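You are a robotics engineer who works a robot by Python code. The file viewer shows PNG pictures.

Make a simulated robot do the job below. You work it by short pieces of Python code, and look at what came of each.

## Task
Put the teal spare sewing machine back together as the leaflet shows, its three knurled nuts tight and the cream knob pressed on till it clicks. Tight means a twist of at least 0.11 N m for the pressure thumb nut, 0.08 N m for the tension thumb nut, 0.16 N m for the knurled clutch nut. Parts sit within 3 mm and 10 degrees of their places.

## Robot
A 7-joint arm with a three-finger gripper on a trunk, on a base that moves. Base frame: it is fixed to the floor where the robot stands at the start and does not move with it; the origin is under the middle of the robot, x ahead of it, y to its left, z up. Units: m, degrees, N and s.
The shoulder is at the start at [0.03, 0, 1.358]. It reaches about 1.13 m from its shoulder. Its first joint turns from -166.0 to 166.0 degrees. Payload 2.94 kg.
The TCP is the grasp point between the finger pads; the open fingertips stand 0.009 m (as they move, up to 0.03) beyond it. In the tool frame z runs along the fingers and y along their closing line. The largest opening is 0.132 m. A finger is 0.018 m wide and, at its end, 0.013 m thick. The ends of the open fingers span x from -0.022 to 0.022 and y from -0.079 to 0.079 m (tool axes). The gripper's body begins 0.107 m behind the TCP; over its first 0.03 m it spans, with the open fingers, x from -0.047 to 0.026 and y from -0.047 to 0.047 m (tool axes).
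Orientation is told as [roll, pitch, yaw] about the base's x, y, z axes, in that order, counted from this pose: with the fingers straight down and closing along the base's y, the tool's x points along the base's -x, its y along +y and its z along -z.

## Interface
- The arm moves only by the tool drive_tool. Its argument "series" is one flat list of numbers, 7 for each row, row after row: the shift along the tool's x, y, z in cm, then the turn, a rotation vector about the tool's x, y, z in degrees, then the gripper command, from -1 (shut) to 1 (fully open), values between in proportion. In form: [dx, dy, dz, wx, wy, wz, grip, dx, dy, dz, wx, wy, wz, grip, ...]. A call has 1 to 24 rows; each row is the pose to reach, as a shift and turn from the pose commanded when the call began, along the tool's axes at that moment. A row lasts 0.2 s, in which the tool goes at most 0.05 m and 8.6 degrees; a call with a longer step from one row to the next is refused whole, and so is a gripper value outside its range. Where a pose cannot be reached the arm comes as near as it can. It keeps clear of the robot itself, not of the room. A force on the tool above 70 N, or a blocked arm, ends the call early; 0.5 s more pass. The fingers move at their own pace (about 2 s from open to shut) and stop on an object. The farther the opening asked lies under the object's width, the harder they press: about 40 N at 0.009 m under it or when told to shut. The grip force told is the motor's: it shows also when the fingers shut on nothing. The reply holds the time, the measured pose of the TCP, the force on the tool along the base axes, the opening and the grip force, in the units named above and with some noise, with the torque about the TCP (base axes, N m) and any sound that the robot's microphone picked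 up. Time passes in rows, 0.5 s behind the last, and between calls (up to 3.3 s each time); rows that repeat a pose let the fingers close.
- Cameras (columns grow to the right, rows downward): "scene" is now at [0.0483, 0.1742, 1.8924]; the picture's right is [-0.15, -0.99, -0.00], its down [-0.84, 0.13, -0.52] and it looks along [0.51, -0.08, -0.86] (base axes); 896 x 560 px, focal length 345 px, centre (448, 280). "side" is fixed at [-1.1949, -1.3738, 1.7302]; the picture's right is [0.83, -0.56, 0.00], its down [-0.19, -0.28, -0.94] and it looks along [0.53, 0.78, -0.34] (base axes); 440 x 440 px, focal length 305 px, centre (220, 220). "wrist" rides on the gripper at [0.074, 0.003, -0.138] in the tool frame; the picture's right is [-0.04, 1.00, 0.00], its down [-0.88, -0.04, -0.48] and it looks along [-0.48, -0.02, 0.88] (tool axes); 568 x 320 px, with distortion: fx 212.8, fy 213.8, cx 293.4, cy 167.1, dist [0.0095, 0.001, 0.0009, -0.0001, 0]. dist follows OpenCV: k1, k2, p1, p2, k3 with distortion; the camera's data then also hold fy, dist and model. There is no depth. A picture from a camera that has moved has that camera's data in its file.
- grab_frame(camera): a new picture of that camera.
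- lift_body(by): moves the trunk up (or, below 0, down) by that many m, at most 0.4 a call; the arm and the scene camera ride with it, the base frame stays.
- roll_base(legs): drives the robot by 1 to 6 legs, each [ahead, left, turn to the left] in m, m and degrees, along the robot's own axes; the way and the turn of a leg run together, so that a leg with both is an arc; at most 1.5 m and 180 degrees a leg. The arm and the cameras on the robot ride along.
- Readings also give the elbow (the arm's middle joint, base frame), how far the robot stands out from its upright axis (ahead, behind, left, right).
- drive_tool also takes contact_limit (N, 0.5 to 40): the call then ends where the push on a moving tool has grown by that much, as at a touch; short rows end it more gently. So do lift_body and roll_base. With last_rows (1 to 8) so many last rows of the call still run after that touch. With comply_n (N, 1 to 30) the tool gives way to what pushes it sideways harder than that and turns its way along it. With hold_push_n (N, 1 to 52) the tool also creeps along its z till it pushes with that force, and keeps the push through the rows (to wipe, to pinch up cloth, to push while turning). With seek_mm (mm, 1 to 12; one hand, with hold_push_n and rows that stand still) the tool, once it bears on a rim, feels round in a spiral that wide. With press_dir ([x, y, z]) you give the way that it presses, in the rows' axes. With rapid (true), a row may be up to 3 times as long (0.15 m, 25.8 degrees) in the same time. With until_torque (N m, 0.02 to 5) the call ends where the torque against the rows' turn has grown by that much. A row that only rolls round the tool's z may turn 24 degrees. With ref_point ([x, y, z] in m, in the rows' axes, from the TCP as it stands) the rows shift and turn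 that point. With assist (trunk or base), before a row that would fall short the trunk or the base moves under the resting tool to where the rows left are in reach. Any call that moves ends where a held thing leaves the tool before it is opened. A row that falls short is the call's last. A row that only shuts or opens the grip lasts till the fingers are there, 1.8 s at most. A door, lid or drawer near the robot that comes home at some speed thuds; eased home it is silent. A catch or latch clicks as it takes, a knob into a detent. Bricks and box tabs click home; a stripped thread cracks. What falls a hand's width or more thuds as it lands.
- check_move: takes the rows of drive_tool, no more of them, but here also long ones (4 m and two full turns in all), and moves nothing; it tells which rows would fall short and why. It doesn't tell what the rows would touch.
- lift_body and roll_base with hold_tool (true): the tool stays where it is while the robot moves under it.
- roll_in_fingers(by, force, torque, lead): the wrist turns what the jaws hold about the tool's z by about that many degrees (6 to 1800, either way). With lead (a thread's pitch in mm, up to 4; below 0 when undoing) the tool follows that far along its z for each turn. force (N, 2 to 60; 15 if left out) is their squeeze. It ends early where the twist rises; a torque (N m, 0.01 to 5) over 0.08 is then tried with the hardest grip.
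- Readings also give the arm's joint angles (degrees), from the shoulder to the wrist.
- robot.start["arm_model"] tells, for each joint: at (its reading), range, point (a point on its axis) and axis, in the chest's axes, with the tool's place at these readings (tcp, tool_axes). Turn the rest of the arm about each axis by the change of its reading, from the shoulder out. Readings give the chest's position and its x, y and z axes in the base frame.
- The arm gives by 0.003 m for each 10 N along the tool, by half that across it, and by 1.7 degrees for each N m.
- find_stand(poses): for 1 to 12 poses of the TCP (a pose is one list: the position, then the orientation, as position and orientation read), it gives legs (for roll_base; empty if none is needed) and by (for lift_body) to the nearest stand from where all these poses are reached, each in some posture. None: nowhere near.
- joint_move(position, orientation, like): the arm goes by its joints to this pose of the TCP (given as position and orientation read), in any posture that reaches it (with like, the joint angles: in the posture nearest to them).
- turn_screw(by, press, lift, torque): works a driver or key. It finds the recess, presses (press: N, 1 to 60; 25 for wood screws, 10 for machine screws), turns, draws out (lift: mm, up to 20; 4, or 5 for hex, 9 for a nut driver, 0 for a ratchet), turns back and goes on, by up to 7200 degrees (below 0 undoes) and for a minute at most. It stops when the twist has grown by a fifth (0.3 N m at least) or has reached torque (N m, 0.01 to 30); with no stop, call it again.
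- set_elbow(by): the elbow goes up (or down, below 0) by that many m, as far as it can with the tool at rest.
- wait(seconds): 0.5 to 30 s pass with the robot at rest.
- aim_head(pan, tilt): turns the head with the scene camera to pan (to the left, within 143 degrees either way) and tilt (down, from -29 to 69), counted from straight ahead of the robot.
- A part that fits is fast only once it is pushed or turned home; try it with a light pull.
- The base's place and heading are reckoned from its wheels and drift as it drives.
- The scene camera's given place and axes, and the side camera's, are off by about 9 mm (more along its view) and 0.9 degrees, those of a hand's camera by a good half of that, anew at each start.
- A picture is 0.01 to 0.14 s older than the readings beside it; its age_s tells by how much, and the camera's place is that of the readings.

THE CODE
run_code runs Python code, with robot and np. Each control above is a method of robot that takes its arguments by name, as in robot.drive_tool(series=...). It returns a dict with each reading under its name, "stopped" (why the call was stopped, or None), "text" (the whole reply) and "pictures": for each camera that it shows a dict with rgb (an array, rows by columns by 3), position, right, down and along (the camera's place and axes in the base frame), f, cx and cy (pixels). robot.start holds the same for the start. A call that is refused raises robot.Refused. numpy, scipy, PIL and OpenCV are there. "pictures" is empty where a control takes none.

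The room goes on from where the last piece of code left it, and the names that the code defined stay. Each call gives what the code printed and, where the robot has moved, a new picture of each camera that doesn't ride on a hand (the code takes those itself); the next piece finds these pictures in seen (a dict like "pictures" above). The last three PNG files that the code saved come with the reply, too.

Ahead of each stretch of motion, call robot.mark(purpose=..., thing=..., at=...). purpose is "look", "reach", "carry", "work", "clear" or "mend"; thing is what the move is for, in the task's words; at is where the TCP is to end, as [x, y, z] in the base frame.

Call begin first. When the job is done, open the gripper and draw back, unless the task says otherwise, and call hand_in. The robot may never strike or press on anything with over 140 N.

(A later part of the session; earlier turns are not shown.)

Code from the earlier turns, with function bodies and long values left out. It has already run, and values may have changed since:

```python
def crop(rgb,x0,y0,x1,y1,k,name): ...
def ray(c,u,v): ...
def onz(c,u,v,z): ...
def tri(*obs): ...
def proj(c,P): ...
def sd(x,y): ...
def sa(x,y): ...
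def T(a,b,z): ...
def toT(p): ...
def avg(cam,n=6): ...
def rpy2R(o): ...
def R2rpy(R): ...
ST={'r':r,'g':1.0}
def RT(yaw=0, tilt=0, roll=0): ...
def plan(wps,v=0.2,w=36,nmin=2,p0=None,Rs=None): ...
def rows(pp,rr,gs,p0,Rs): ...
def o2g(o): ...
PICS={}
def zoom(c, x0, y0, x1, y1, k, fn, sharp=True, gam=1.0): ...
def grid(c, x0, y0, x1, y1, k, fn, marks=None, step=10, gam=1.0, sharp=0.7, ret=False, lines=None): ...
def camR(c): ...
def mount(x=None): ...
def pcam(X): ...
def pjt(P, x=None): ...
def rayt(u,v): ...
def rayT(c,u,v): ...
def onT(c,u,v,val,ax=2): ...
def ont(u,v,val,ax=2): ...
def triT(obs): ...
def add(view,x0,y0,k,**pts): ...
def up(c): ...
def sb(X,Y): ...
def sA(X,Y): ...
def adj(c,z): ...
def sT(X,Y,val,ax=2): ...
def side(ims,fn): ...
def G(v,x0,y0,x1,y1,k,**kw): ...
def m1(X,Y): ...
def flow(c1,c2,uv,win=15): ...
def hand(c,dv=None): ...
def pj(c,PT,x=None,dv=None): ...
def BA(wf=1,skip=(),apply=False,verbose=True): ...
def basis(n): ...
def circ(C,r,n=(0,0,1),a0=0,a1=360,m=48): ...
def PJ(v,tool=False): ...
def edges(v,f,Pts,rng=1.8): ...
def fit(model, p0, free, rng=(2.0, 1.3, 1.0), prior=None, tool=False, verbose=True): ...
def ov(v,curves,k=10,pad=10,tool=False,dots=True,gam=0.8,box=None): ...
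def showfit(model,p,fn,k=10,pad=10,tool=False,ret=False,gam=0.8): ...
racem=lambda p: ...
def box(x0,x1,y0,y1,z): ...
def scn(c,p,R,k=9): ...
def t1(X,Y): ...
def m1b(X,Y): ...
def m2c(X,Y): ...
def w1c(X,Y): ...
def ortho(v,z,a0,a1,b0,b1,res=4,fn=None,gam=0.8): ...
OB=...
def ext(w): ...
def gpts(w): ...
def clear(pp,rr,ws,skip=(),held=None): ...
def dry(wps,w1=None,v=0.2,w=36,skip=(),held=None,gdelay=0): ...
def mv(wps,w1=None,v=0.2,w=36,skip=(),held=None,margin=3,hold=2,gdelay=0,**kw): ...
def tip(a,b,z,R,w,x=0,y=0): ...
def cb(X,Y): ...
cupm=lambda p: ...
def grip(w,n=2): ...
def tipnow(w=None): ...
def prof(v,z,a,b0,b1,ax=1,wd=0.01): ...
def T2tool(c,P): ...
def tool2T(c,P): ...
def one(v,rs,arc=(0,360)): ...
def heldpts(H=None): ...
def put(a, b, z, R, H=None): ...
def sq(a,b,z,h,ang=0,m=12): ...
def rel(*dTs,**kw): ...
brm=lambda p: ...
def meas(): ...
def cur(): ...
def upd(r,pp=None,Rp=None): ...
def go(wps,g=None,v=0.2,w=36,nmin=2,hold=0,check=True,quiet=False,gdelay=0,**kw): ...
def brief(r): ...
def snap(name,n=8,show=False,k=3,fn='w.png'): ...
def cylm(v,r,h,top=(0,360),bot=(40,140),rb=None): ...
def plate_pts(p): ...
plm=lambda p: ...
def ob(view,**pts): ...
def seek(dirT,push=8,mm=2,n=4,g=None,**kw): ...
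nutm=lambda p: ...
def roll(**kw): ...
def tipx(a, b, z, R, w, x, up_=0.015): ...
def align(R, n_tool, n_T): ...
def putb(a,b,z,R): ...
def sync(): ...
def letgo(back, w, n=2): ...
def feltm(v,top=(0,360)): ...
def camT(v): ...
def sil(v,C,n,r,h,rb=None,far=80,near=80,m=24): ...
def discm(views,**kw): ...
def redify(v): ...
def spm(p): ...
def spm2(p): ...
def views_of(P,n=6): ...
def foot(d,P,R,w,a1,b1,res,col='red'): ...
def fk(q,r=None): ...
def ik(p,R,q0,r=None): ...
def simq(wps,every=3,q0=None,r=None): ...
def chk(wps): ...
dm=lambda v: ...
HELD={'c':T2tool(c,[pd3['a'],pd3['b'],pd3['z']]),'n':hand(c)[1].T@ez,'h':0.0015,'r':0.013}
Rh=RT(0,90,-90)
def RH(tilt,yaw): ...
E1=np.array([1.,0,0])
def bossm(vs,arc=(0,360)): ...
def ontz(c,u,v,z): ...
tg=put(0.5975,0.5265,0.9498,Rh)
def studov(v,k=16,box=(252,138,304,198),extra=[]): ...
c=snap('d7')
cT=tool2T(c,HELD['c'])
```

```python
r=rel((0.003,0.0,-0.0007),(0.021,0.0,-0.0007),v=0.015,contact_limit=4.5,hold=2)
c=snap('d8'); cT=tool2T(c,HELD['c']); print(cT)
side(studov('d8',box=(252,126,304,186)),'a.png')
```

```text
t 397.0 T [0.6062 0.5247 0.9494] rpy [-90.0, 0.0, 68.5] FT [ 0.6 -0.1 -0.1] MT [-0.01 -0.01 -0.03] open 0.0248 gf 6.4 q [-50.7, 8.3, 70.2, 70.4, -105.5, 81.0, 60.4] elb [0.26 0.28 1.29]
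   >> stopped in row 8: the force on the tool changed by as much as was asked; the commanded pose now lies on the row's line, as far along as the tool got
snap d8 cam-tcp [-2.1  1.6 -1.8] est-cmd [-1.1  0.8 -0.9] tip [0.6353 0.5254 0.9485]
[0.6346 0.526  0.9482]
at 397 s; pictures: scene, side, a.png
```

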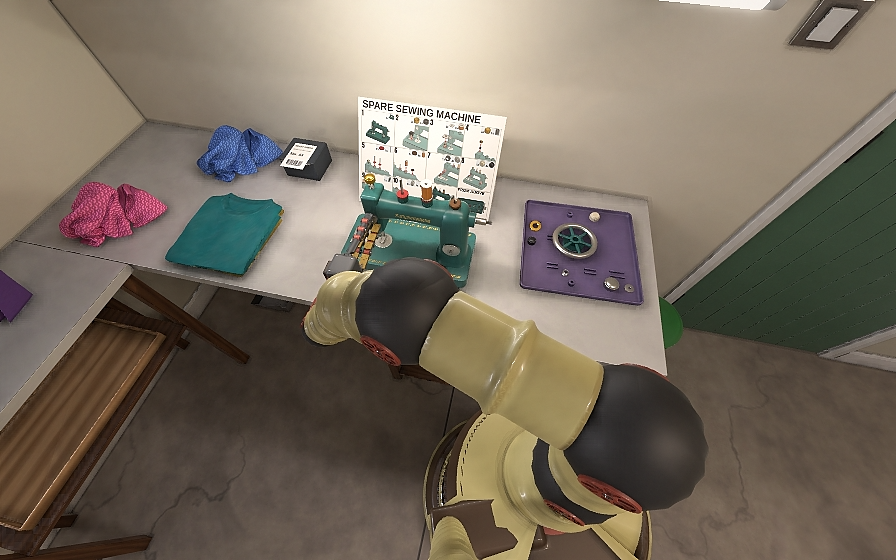

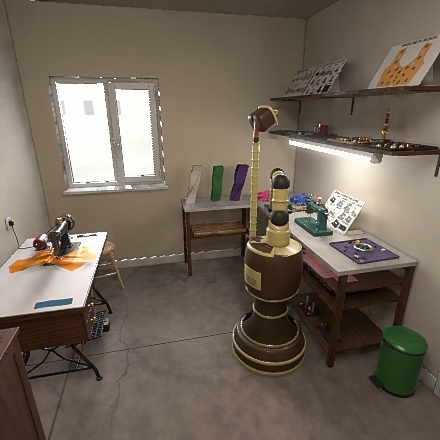

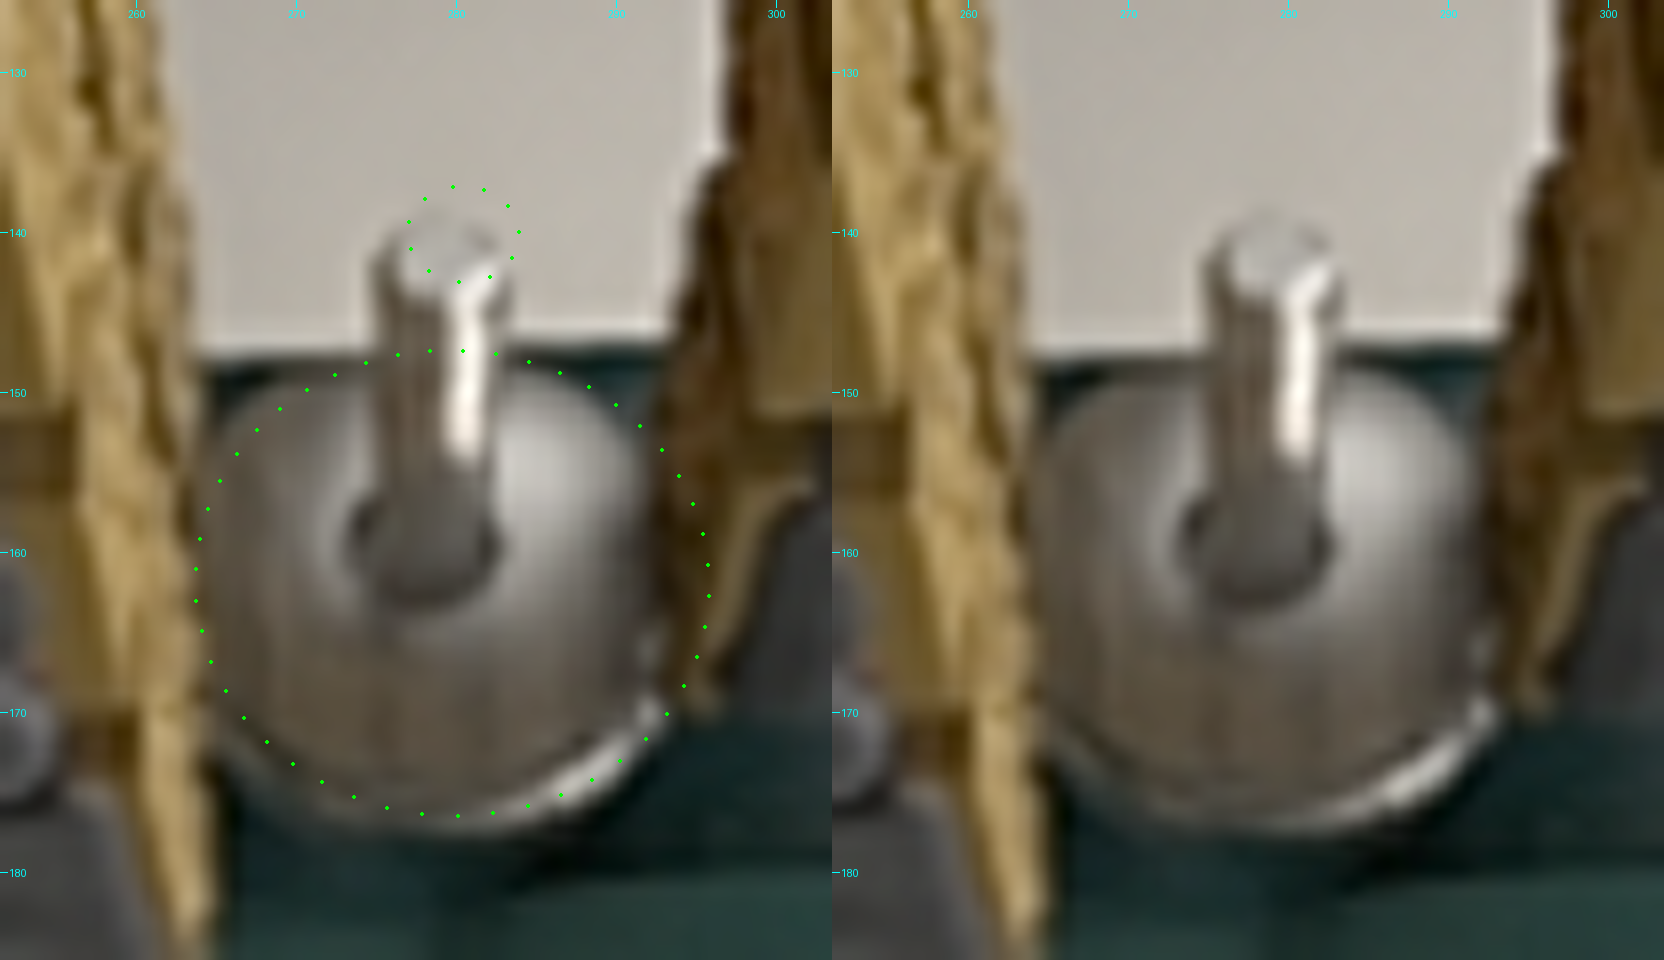

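```python
robot.mark(purpose='clear',thing='tension disc',at=[float(x) for x in cur()[0]])
letgo((0.0,0,0.0),0.036,n=2)
OB['stud']=(0.602,0.64,0.522,0.5285,0.945,0.953); OB['boss']=(0.633,0.645,0.511,0.539,0.934,0.963)
OB['pknob']=(0.667,0.679,0.582,0.594,0.82,0.831)
Rp=RT(0,45,-80)
cp=np.array([0.020,0.018+0.012,ext(0.036)-0.001])
def cpose(a,b,z): return T(a,b,z)-Rp@cp
hov=cpose(0.655,0.572,0.835)
robot.mark(purpose='mend',thing='cover plate',at=[float(x) for x in cpose(0.652,0.569,0.82)])
p,R=cur()
wps=[(p+T(-0.02,0.001,0),R),(p+T(-0.046,0.012,-0.002),RT(0,88,-90)),(T(0.575,0.585,0.925),RT(0,66,-85)),(hov+T(-0.012,0,0.014),RT(0,48,-81)),(hov,Rp)]
Q=simq(wps)
r=mv(wps,v=0.1,margin=1,hold=3)
c=snap('pm1',show=True)
```

```text
t 398.1 T [0.6059 0.525  0.9494] rpy [-90.0, 0.1, 68.5] FT [ 0.1 -0.4  0. ] MT [-0.03 -0.    0.02] open 0.0361 gf 0.1 q [-50.7, 8.3, 70.1, 70.4, -105.5, 80.9, 60.3] elb [0.26 0.28 1.29]
0 [0.595 0.525 0.949] [ -51.    8.   70.   71. -105.   81.   61.] elb [0.25 0.29 1.28] wr [0.33 0.53 0.95]
3 [0.566 0.573 0.935] [-55.   8.  65.  69. -91.  69.  53.] elb [0.24 0.3  1.31] wr [0.31 0.57 1.01]
6 [0.628 0.586 0.903] [-45.  12.  56.  66. -73.  49.  38.] elb [0.28 0.29 1.33] wr [0.42 0.59 1.07]
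8 [0.658 0.586 0.879] [-40.  16.  52.  65. -65.  43.  30.] elb [0.31 0.3  1.32] wr [0.47 0.59 1.07]
clearance mm {'boss': 3.8, 'head': 9.7, 'pknob': 10.3, 'bed': 13.3, 'stud': 13.7, 'arm': 14.7}
t 401.2 T [0.6566 0.5885 0.8794] rpy [-44.7, -7.0, 61.9] FT [ 0.  -0.3 -0.2] MT [ 0.    0.   -0.02] open 0.0361 gf 0.1 q [-40.9, 15.7, 52.1, 64.8, -65.1, 43.7, 30.3] elb [0.31 0.29 1.32]
snap pm1 cam-tcp [ 0.1 -0.6  0.1] est-cmd [-0.7  0.7  0.4] tip [0.6777 0.5883 0.8585]
at 401 s; pictures: scene, side, w.png
```

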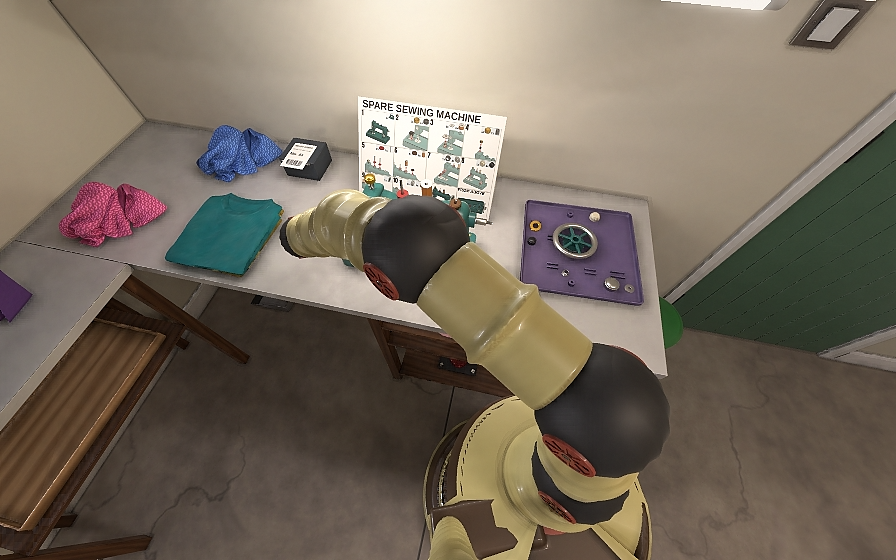

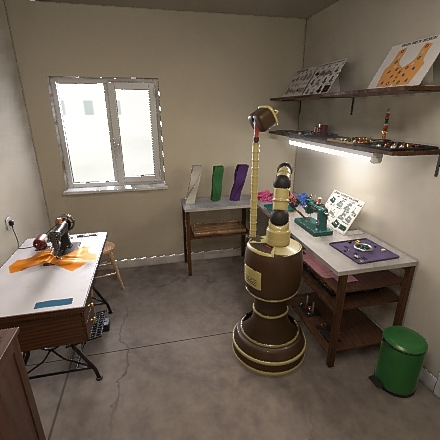

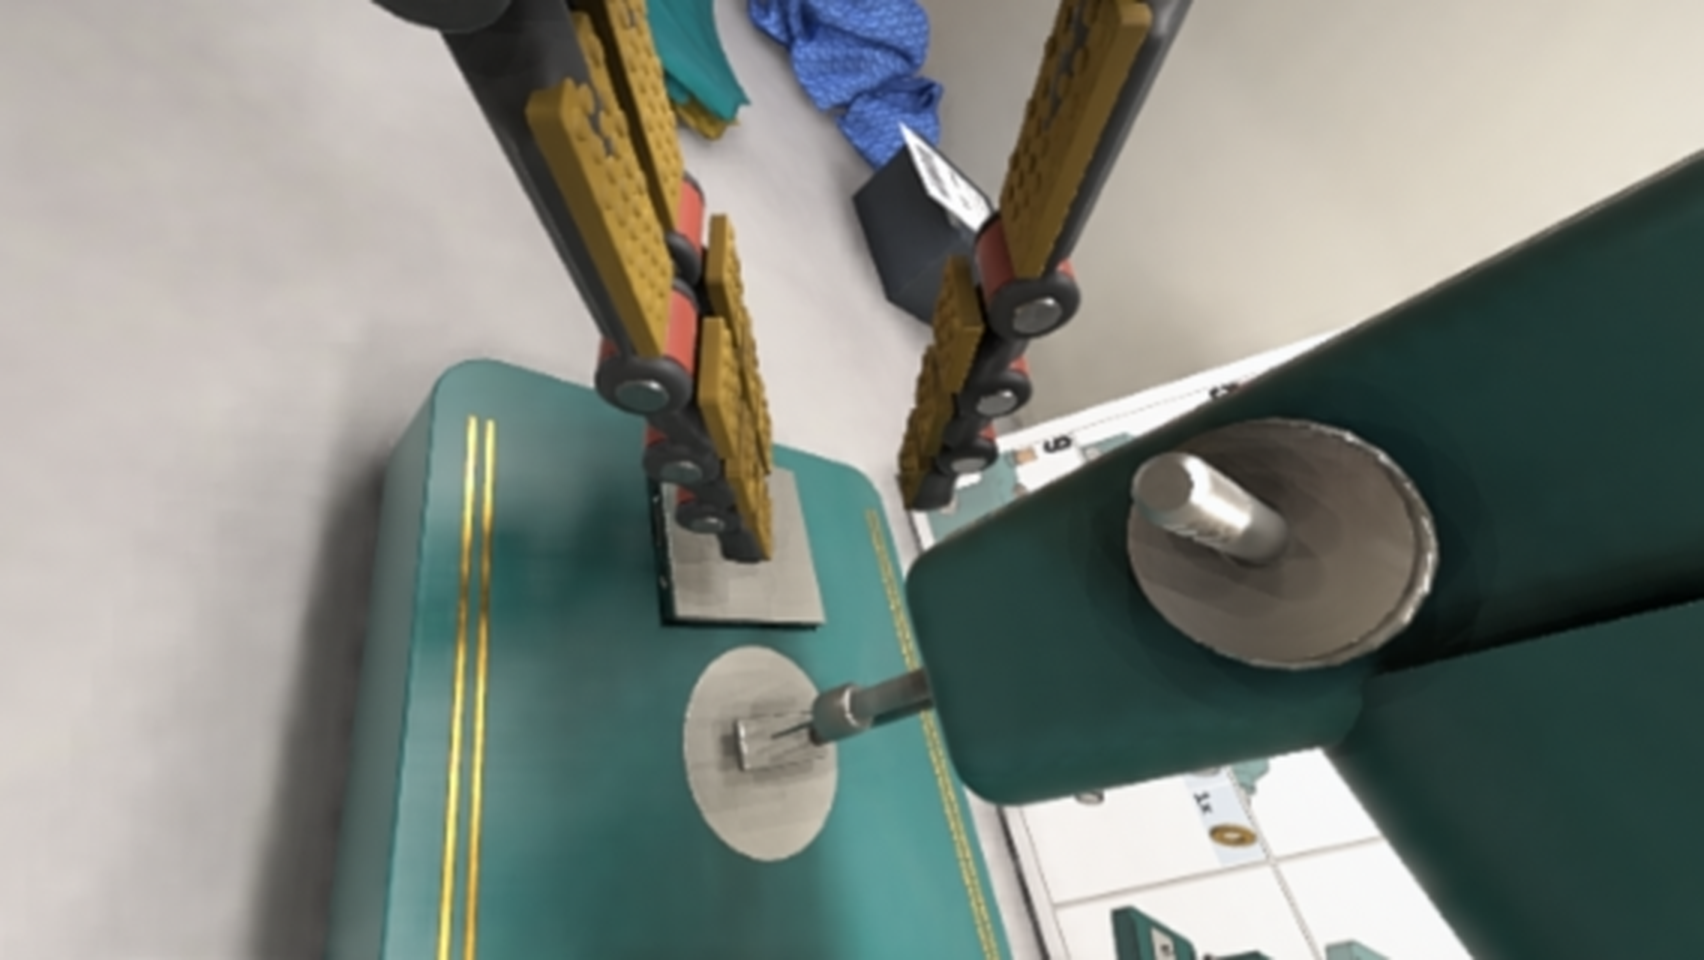

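```python
c=PICS['pm1']; print(tool2T(c,cp))
side([G('pm1',205,140,290,220,11,gam=0.55),ortho('pm1',0.8195,0.63,0.715,0.545,0.63,res=10,gam=0.55)],'a.png')
```

```text
[0.6537 0.5737 0.8358]
at 401 s; pictures: a.png
```

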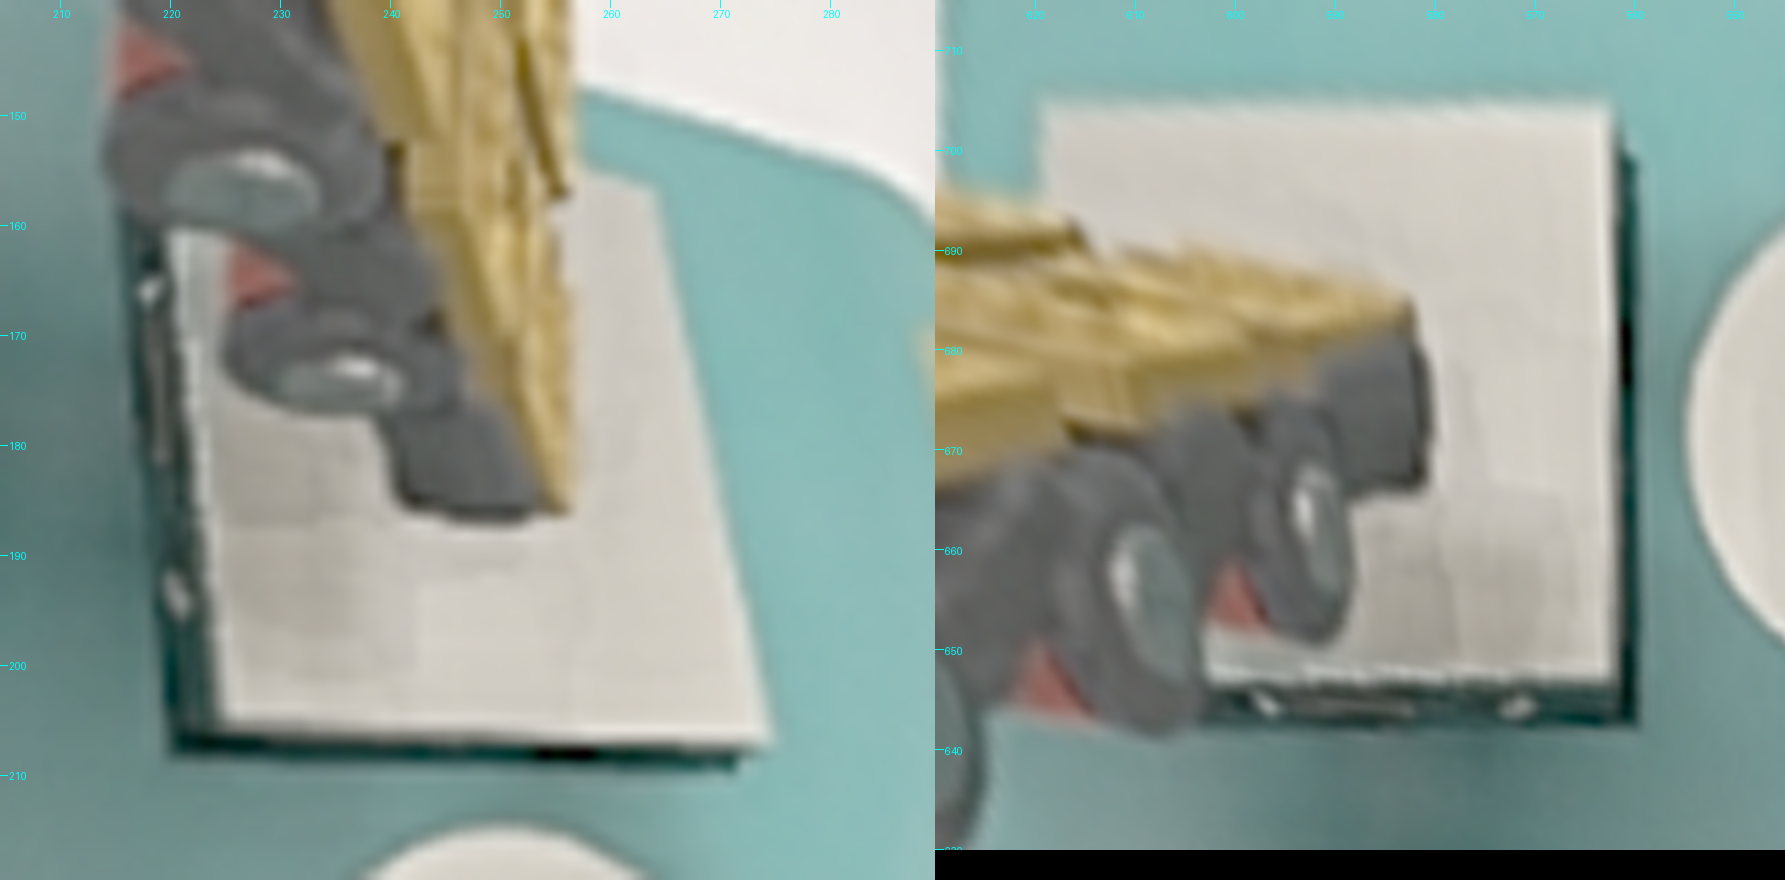

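```python
r=rel((0.002,0,-0.008),(0.002,0,-0.019),v=0.012,contact_limit=2.5,hold=2)
c=snap('pm2'); print(tool2T(c,cp))
side([G('pm2',205,130,290,210,11,gam=0.55),ortho('pm2',0.8195,0.63,0.715,0.545,0.63,res=10,gam=0.55)],'a.png')
```

```text
t 403.8 T [0.6596 0.5867 0.8635] rpy [-44.8, -7.0, 61.9] FT [ 0.2 -0.7  1.3] MT [ 0.   -0.01  0.01] open 0.0361 gf 0.1 q [-40.8, 17.0, 52.8, 63.9, -66.2, 43.2, 31.8] elb [0.31 0.29 1.31]
   >> stopped in row 10: the force on the tool changed by as much as was asked; the commanded pose now lies on the row's line, as far along as the tool got
snap pm2 cam-tcp [-1.2  3.1 -0.2] est-cmd [-0.6  1.5 -0.1] tip [0.6801 0.5882 0.8425]
[0.6562 0.5736 0.8198]
at 404 s; pictures: scene, side, a.png
```

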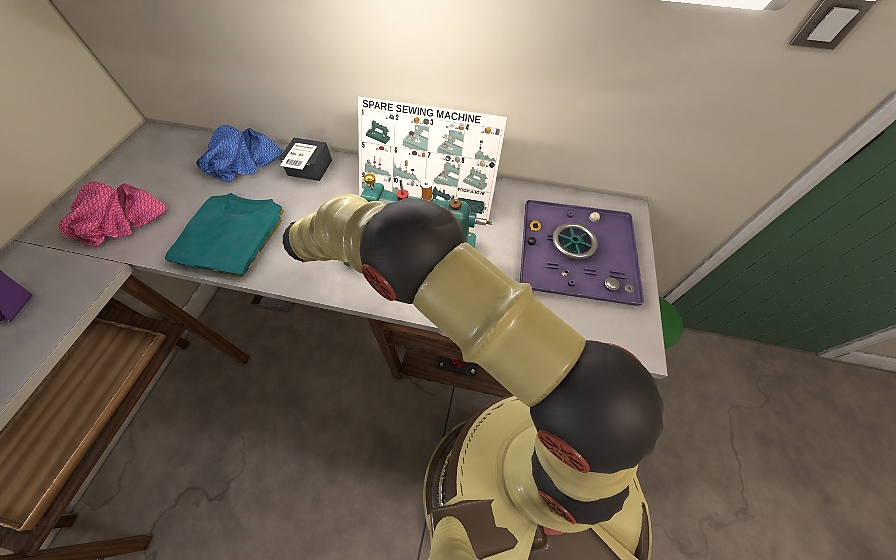

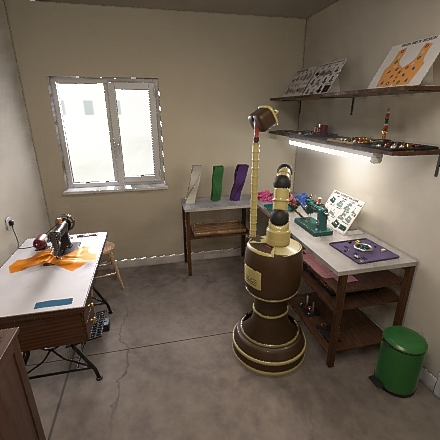

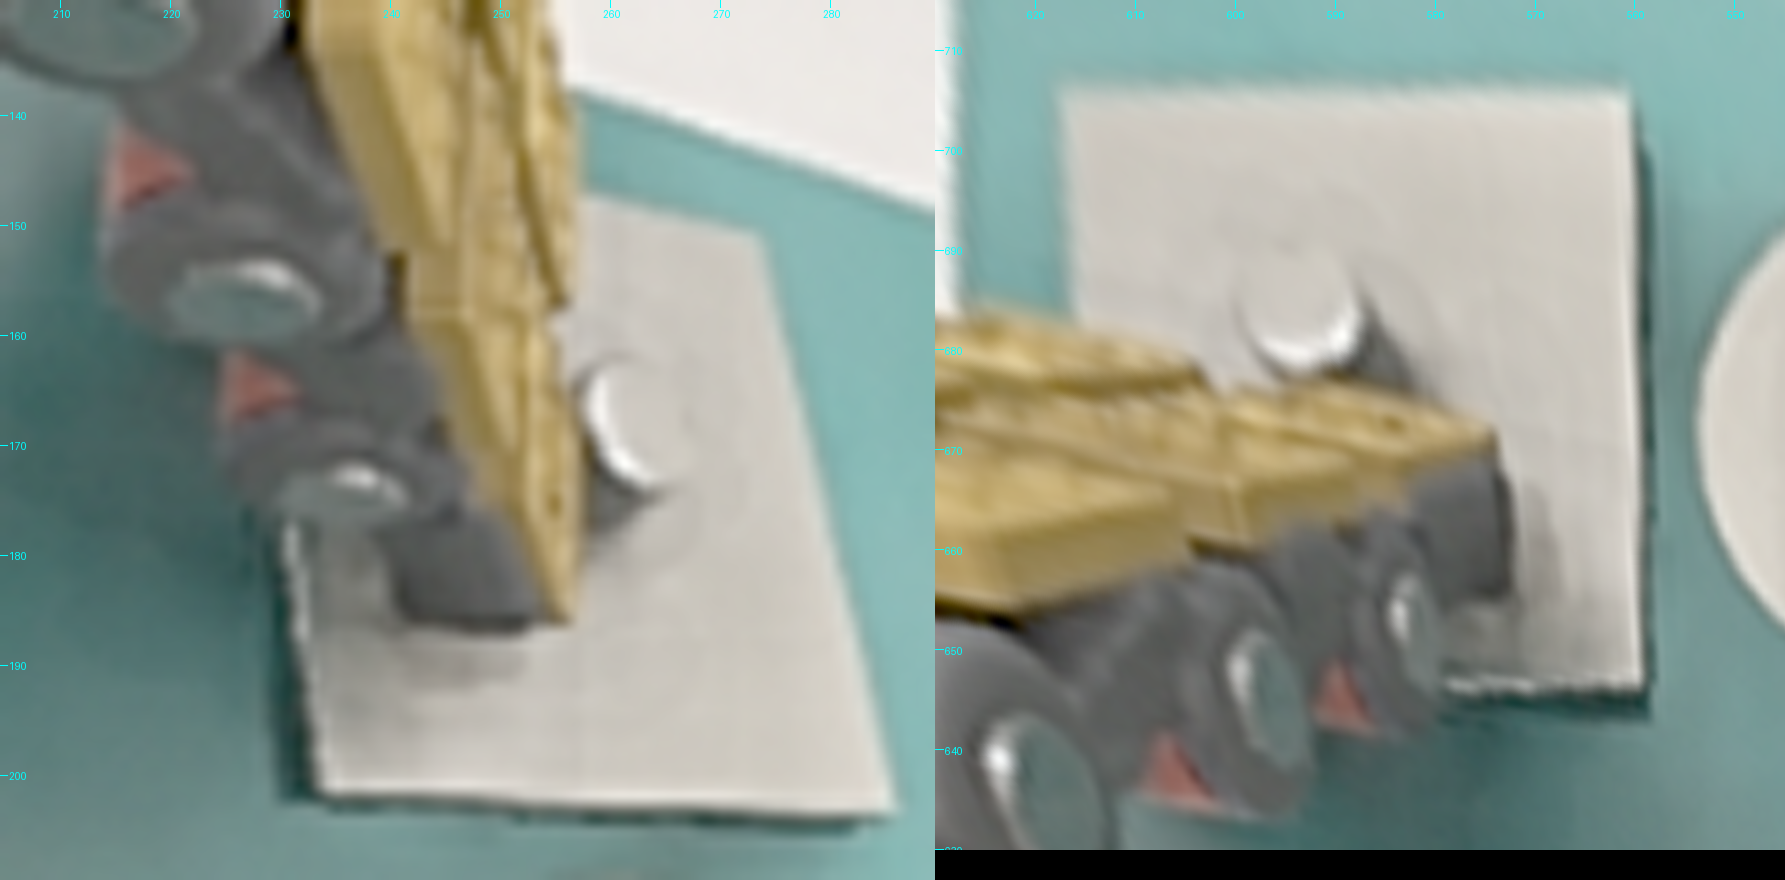

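```python
p,R=cur(); ser=[]
for s in [0,0.25,0.5,0.75,1,1,1]:
    ser+=[float(x) for x in R.T@T(-0.004*s,-0.0025*s,0)*100]+[0,0,0,ST['g']]
r=robot.drive_tool(series=ser,hold_push_n=4,press_dir=[float(x) for x in R.T@T(0,0,-1)])
upd(r,None,R); sync(); brief(r)
c=snap('pm3'); print(tool2T(c,cp))
side([G('pm3',205,130,295,210,10,gam=0.55),ortho('pm3',0.8195,0.63,0.715,0.545,0.63,res=10,gam=0.55)],'a.png')
```

```text
t 405.5 T [0.6556 0.5846 0.8591] rpy [-44.8, -7.0, 61.9] FT [-0.   1.   2.1] MT [-0.   -0.04  0.01] open 0.0361 gf 0.1 q [-41.1, 16.5, 53.5, 64.4, -66.8, 43.1, 32.8] elb [0.31 0.29 1.31]
snap pm3 cam-tcp [-1.2  1.3 -0.6] est-cmd [-0.6  0.7 -0.3] tip [0.6761 0.5853 0.8379]
[0.6522 0.5707 0.8152]
at 406 s; pictures: scene, side, a.png
```

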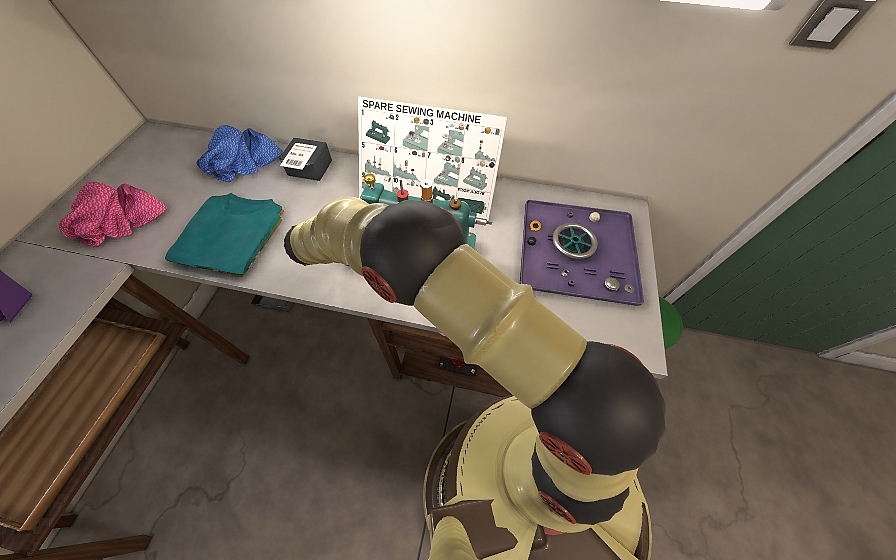

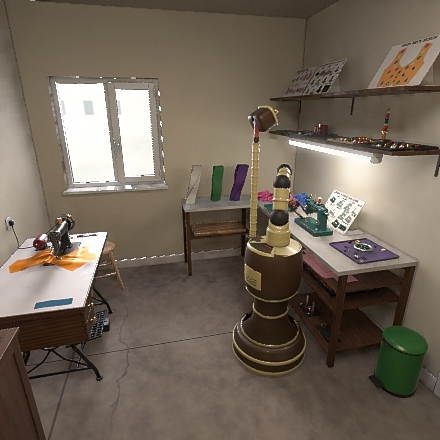

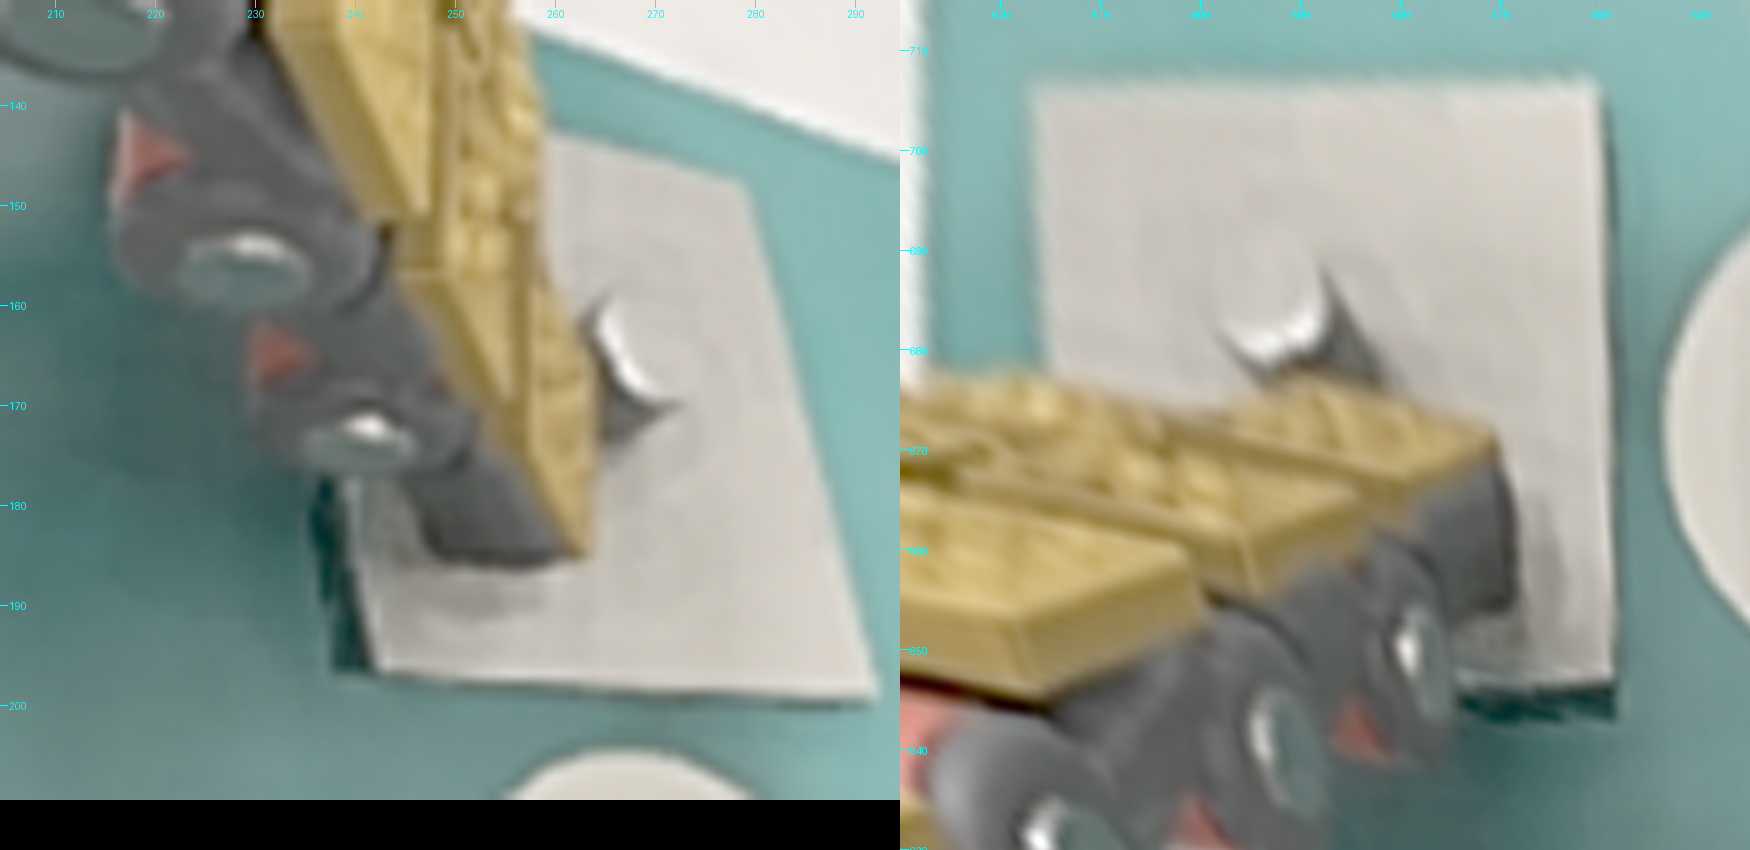

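```python
p,R=cur(); ser=[]
for s in [0.2,0.4,0.6,0.8,1,1,1]:
    ser+=[float(x) for x in R.T@T(-0.007*s,0,0)*100]+[0,0,0,ST['g']]
r=robot.drive_tool(series=ser)
upd(r,None,R); sync(); brief(r)
c=snap('pm4'); print(tool2T(c,cp))
side([G('pm4',210,130,300,210,10,gam=0.55),ortho('pm4',0.8195,0.63,0.715,0.545,0.63,res=10,gam=0.55)],'a.png')
```

```text
t 407.0 T [0.6491 0.5842 0.8592] rpy [-44.8, -7.0, 61.9] FT [0.4 0.1 1.2] MT [-0.05 -0.04  0.  ] open 0.0361 gf 0.1 q [-41.7, 16.0, 53.8, 64.8, -66.9, 43.4, 33.4] elb [0.31 0.29 1.31]
snap pm4 cam-tcp [-2.   2.  -0.2] est-cmd [-1.   1.  -0.1] tip [0.6692 0.5852 0.8382]
[0.6453 0.5706 0.8155]
at 407 s; pictures: scene, side, a.png
```

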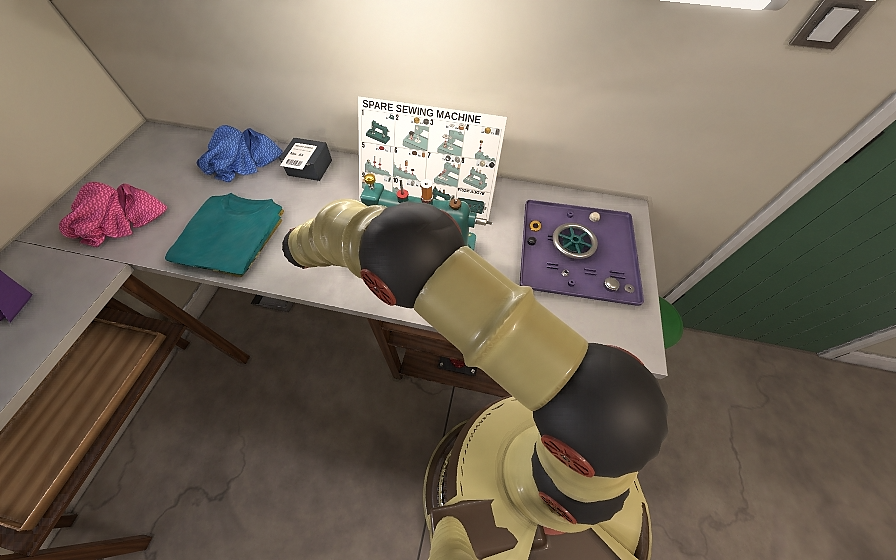

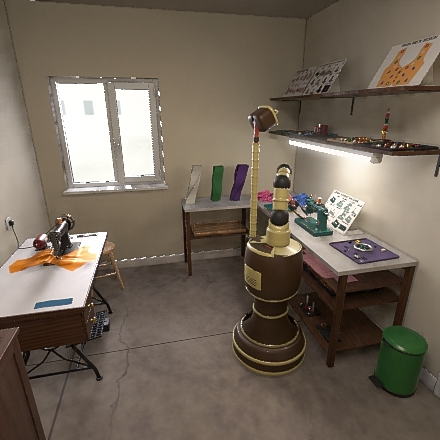

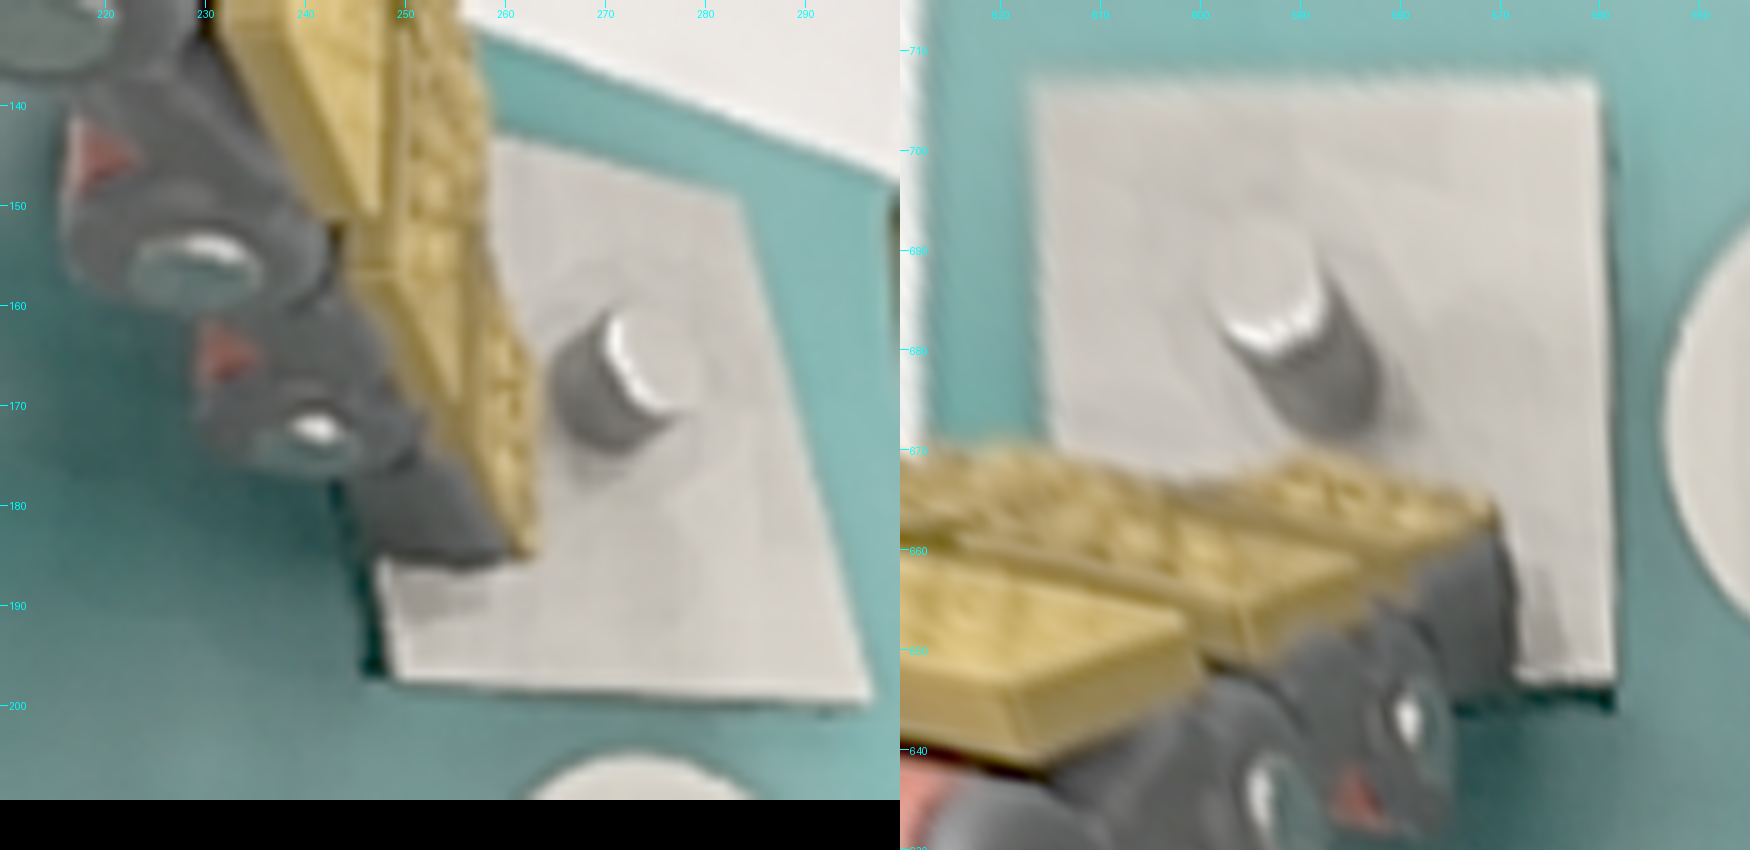

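```python
kb=onT(PICS['pm4'],269.0,168.6,0.8212); kt=onT(PICS['pm4'],274.6,165.3,0.829); print(kb,kt)
cq=np.array([0.013,0.018+0.012,ext(0.036)-0.001])
for yw,tl,ro in [(0,45,-82),(-12,45,-84),(-15,40,-84),(-20,40,-84),(-20,35,-84),(-25,35,-84),(-30,30,-84)]:
    R=RT(yw,tl,ro); d=np.array([np.cos(np.radians(yw)),np.sin(np.radians(yw)),0])
    P=np.array([0.675,0.587,0.8245])+d*0.018
    pp=[T(*P)-R@cq,T(*P)-R@cq+T(0,0,0.012)]
    print(yw,tl,clear(pp,[R,R],[0.036]*2,skip=('pknob',)))
```

```text
[0.675  0.5872 0.8212] [0.6744 0.5867 0.829 ]
0 45 {'stud': -1.5, 'bed': 2.2, 'arm': 13.4, 'head': 14.4, 'boss': 21.3}
-12 45 {'bed': 2.4, 'stud': 5.8, 'arm': 21.6, 'head': 22.6}
-15 40 {'bed': 2.5, 'stud': 5.8, 'arm': 19.7, 'head': 20.7, 'boss': 23.0}
-20 40 {'bed': 2.5, 'stud': 9.7, 'head': 20.1, 'arm': 21.0}
-20 35 {'bed': 2.6, 'stud': 7.7, 'arm': 16.7, 'boss': 16.9, 'head': 17.7}
-25 35 {'bed': 2.6, 'stud': 11.7, 'head': 16.4, 'arm': 17.2, 'boss': 22.1}
-30 30 {'bed': 2.7, 'arm': 11.2, 'head': 12.2, 'stud': 13.9, 'boss': 17.2, 'bar': 24.7}
at 407 s; pictures: none, as the robot has not moved
```

```python
R=RT(-22,38,-84); dk=np.array([np.cos(np.radians(-22)),np.sin(np.radians(-22)),0])
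P=np.array([0.675,0.587,0.8250])+dk*0.017
pk=T(*P)-R@cq
p,R_=cur()
wps=[(p+T(0,0.002,0.02),RT(-4,44,-81)),(pk+T(-0.012,0.004,0.016),RT(-18,39,-83)),(pk+T(-0.001,0,0.010),R),(pk,R)]
r=mv(wps,v=0.05,w=20,margin=-6,hold=3,contact_limit=3)
c=snap('pm5',show=True); print(tool2T(c,cq))
G('pm5',205,120,305,215,10,gam=0.55).save('a.png')
```

```text
clearance mm {'bed': -2.7, 'pknob': 2.5, 'stud': 11.4, 'head': 17.7, 'arm': 18.4}
t 411.3 T [0.7013 0.5864 0.8651] rpy [-37.7, -3.6, 42.0] FT [ 0.   0.  -0.2] MT [-0.   -0.04 -0.01] open 0.0361 gf 0.0 q [-37.5, 31.8, 39.7, 52.7, -45.5, 58.1, 22.7] elb [0.35 0.33 1.28]
snap pm5 cam-tcp [-2.1  1.9  2. ] est-cmd [-0.8  0.6  0.2] tip [0.7171 0.5806 0.8427]
[0.69   0.5808 0.8243]
at 411 s; pictures: scene, side, w.png, a.png
```

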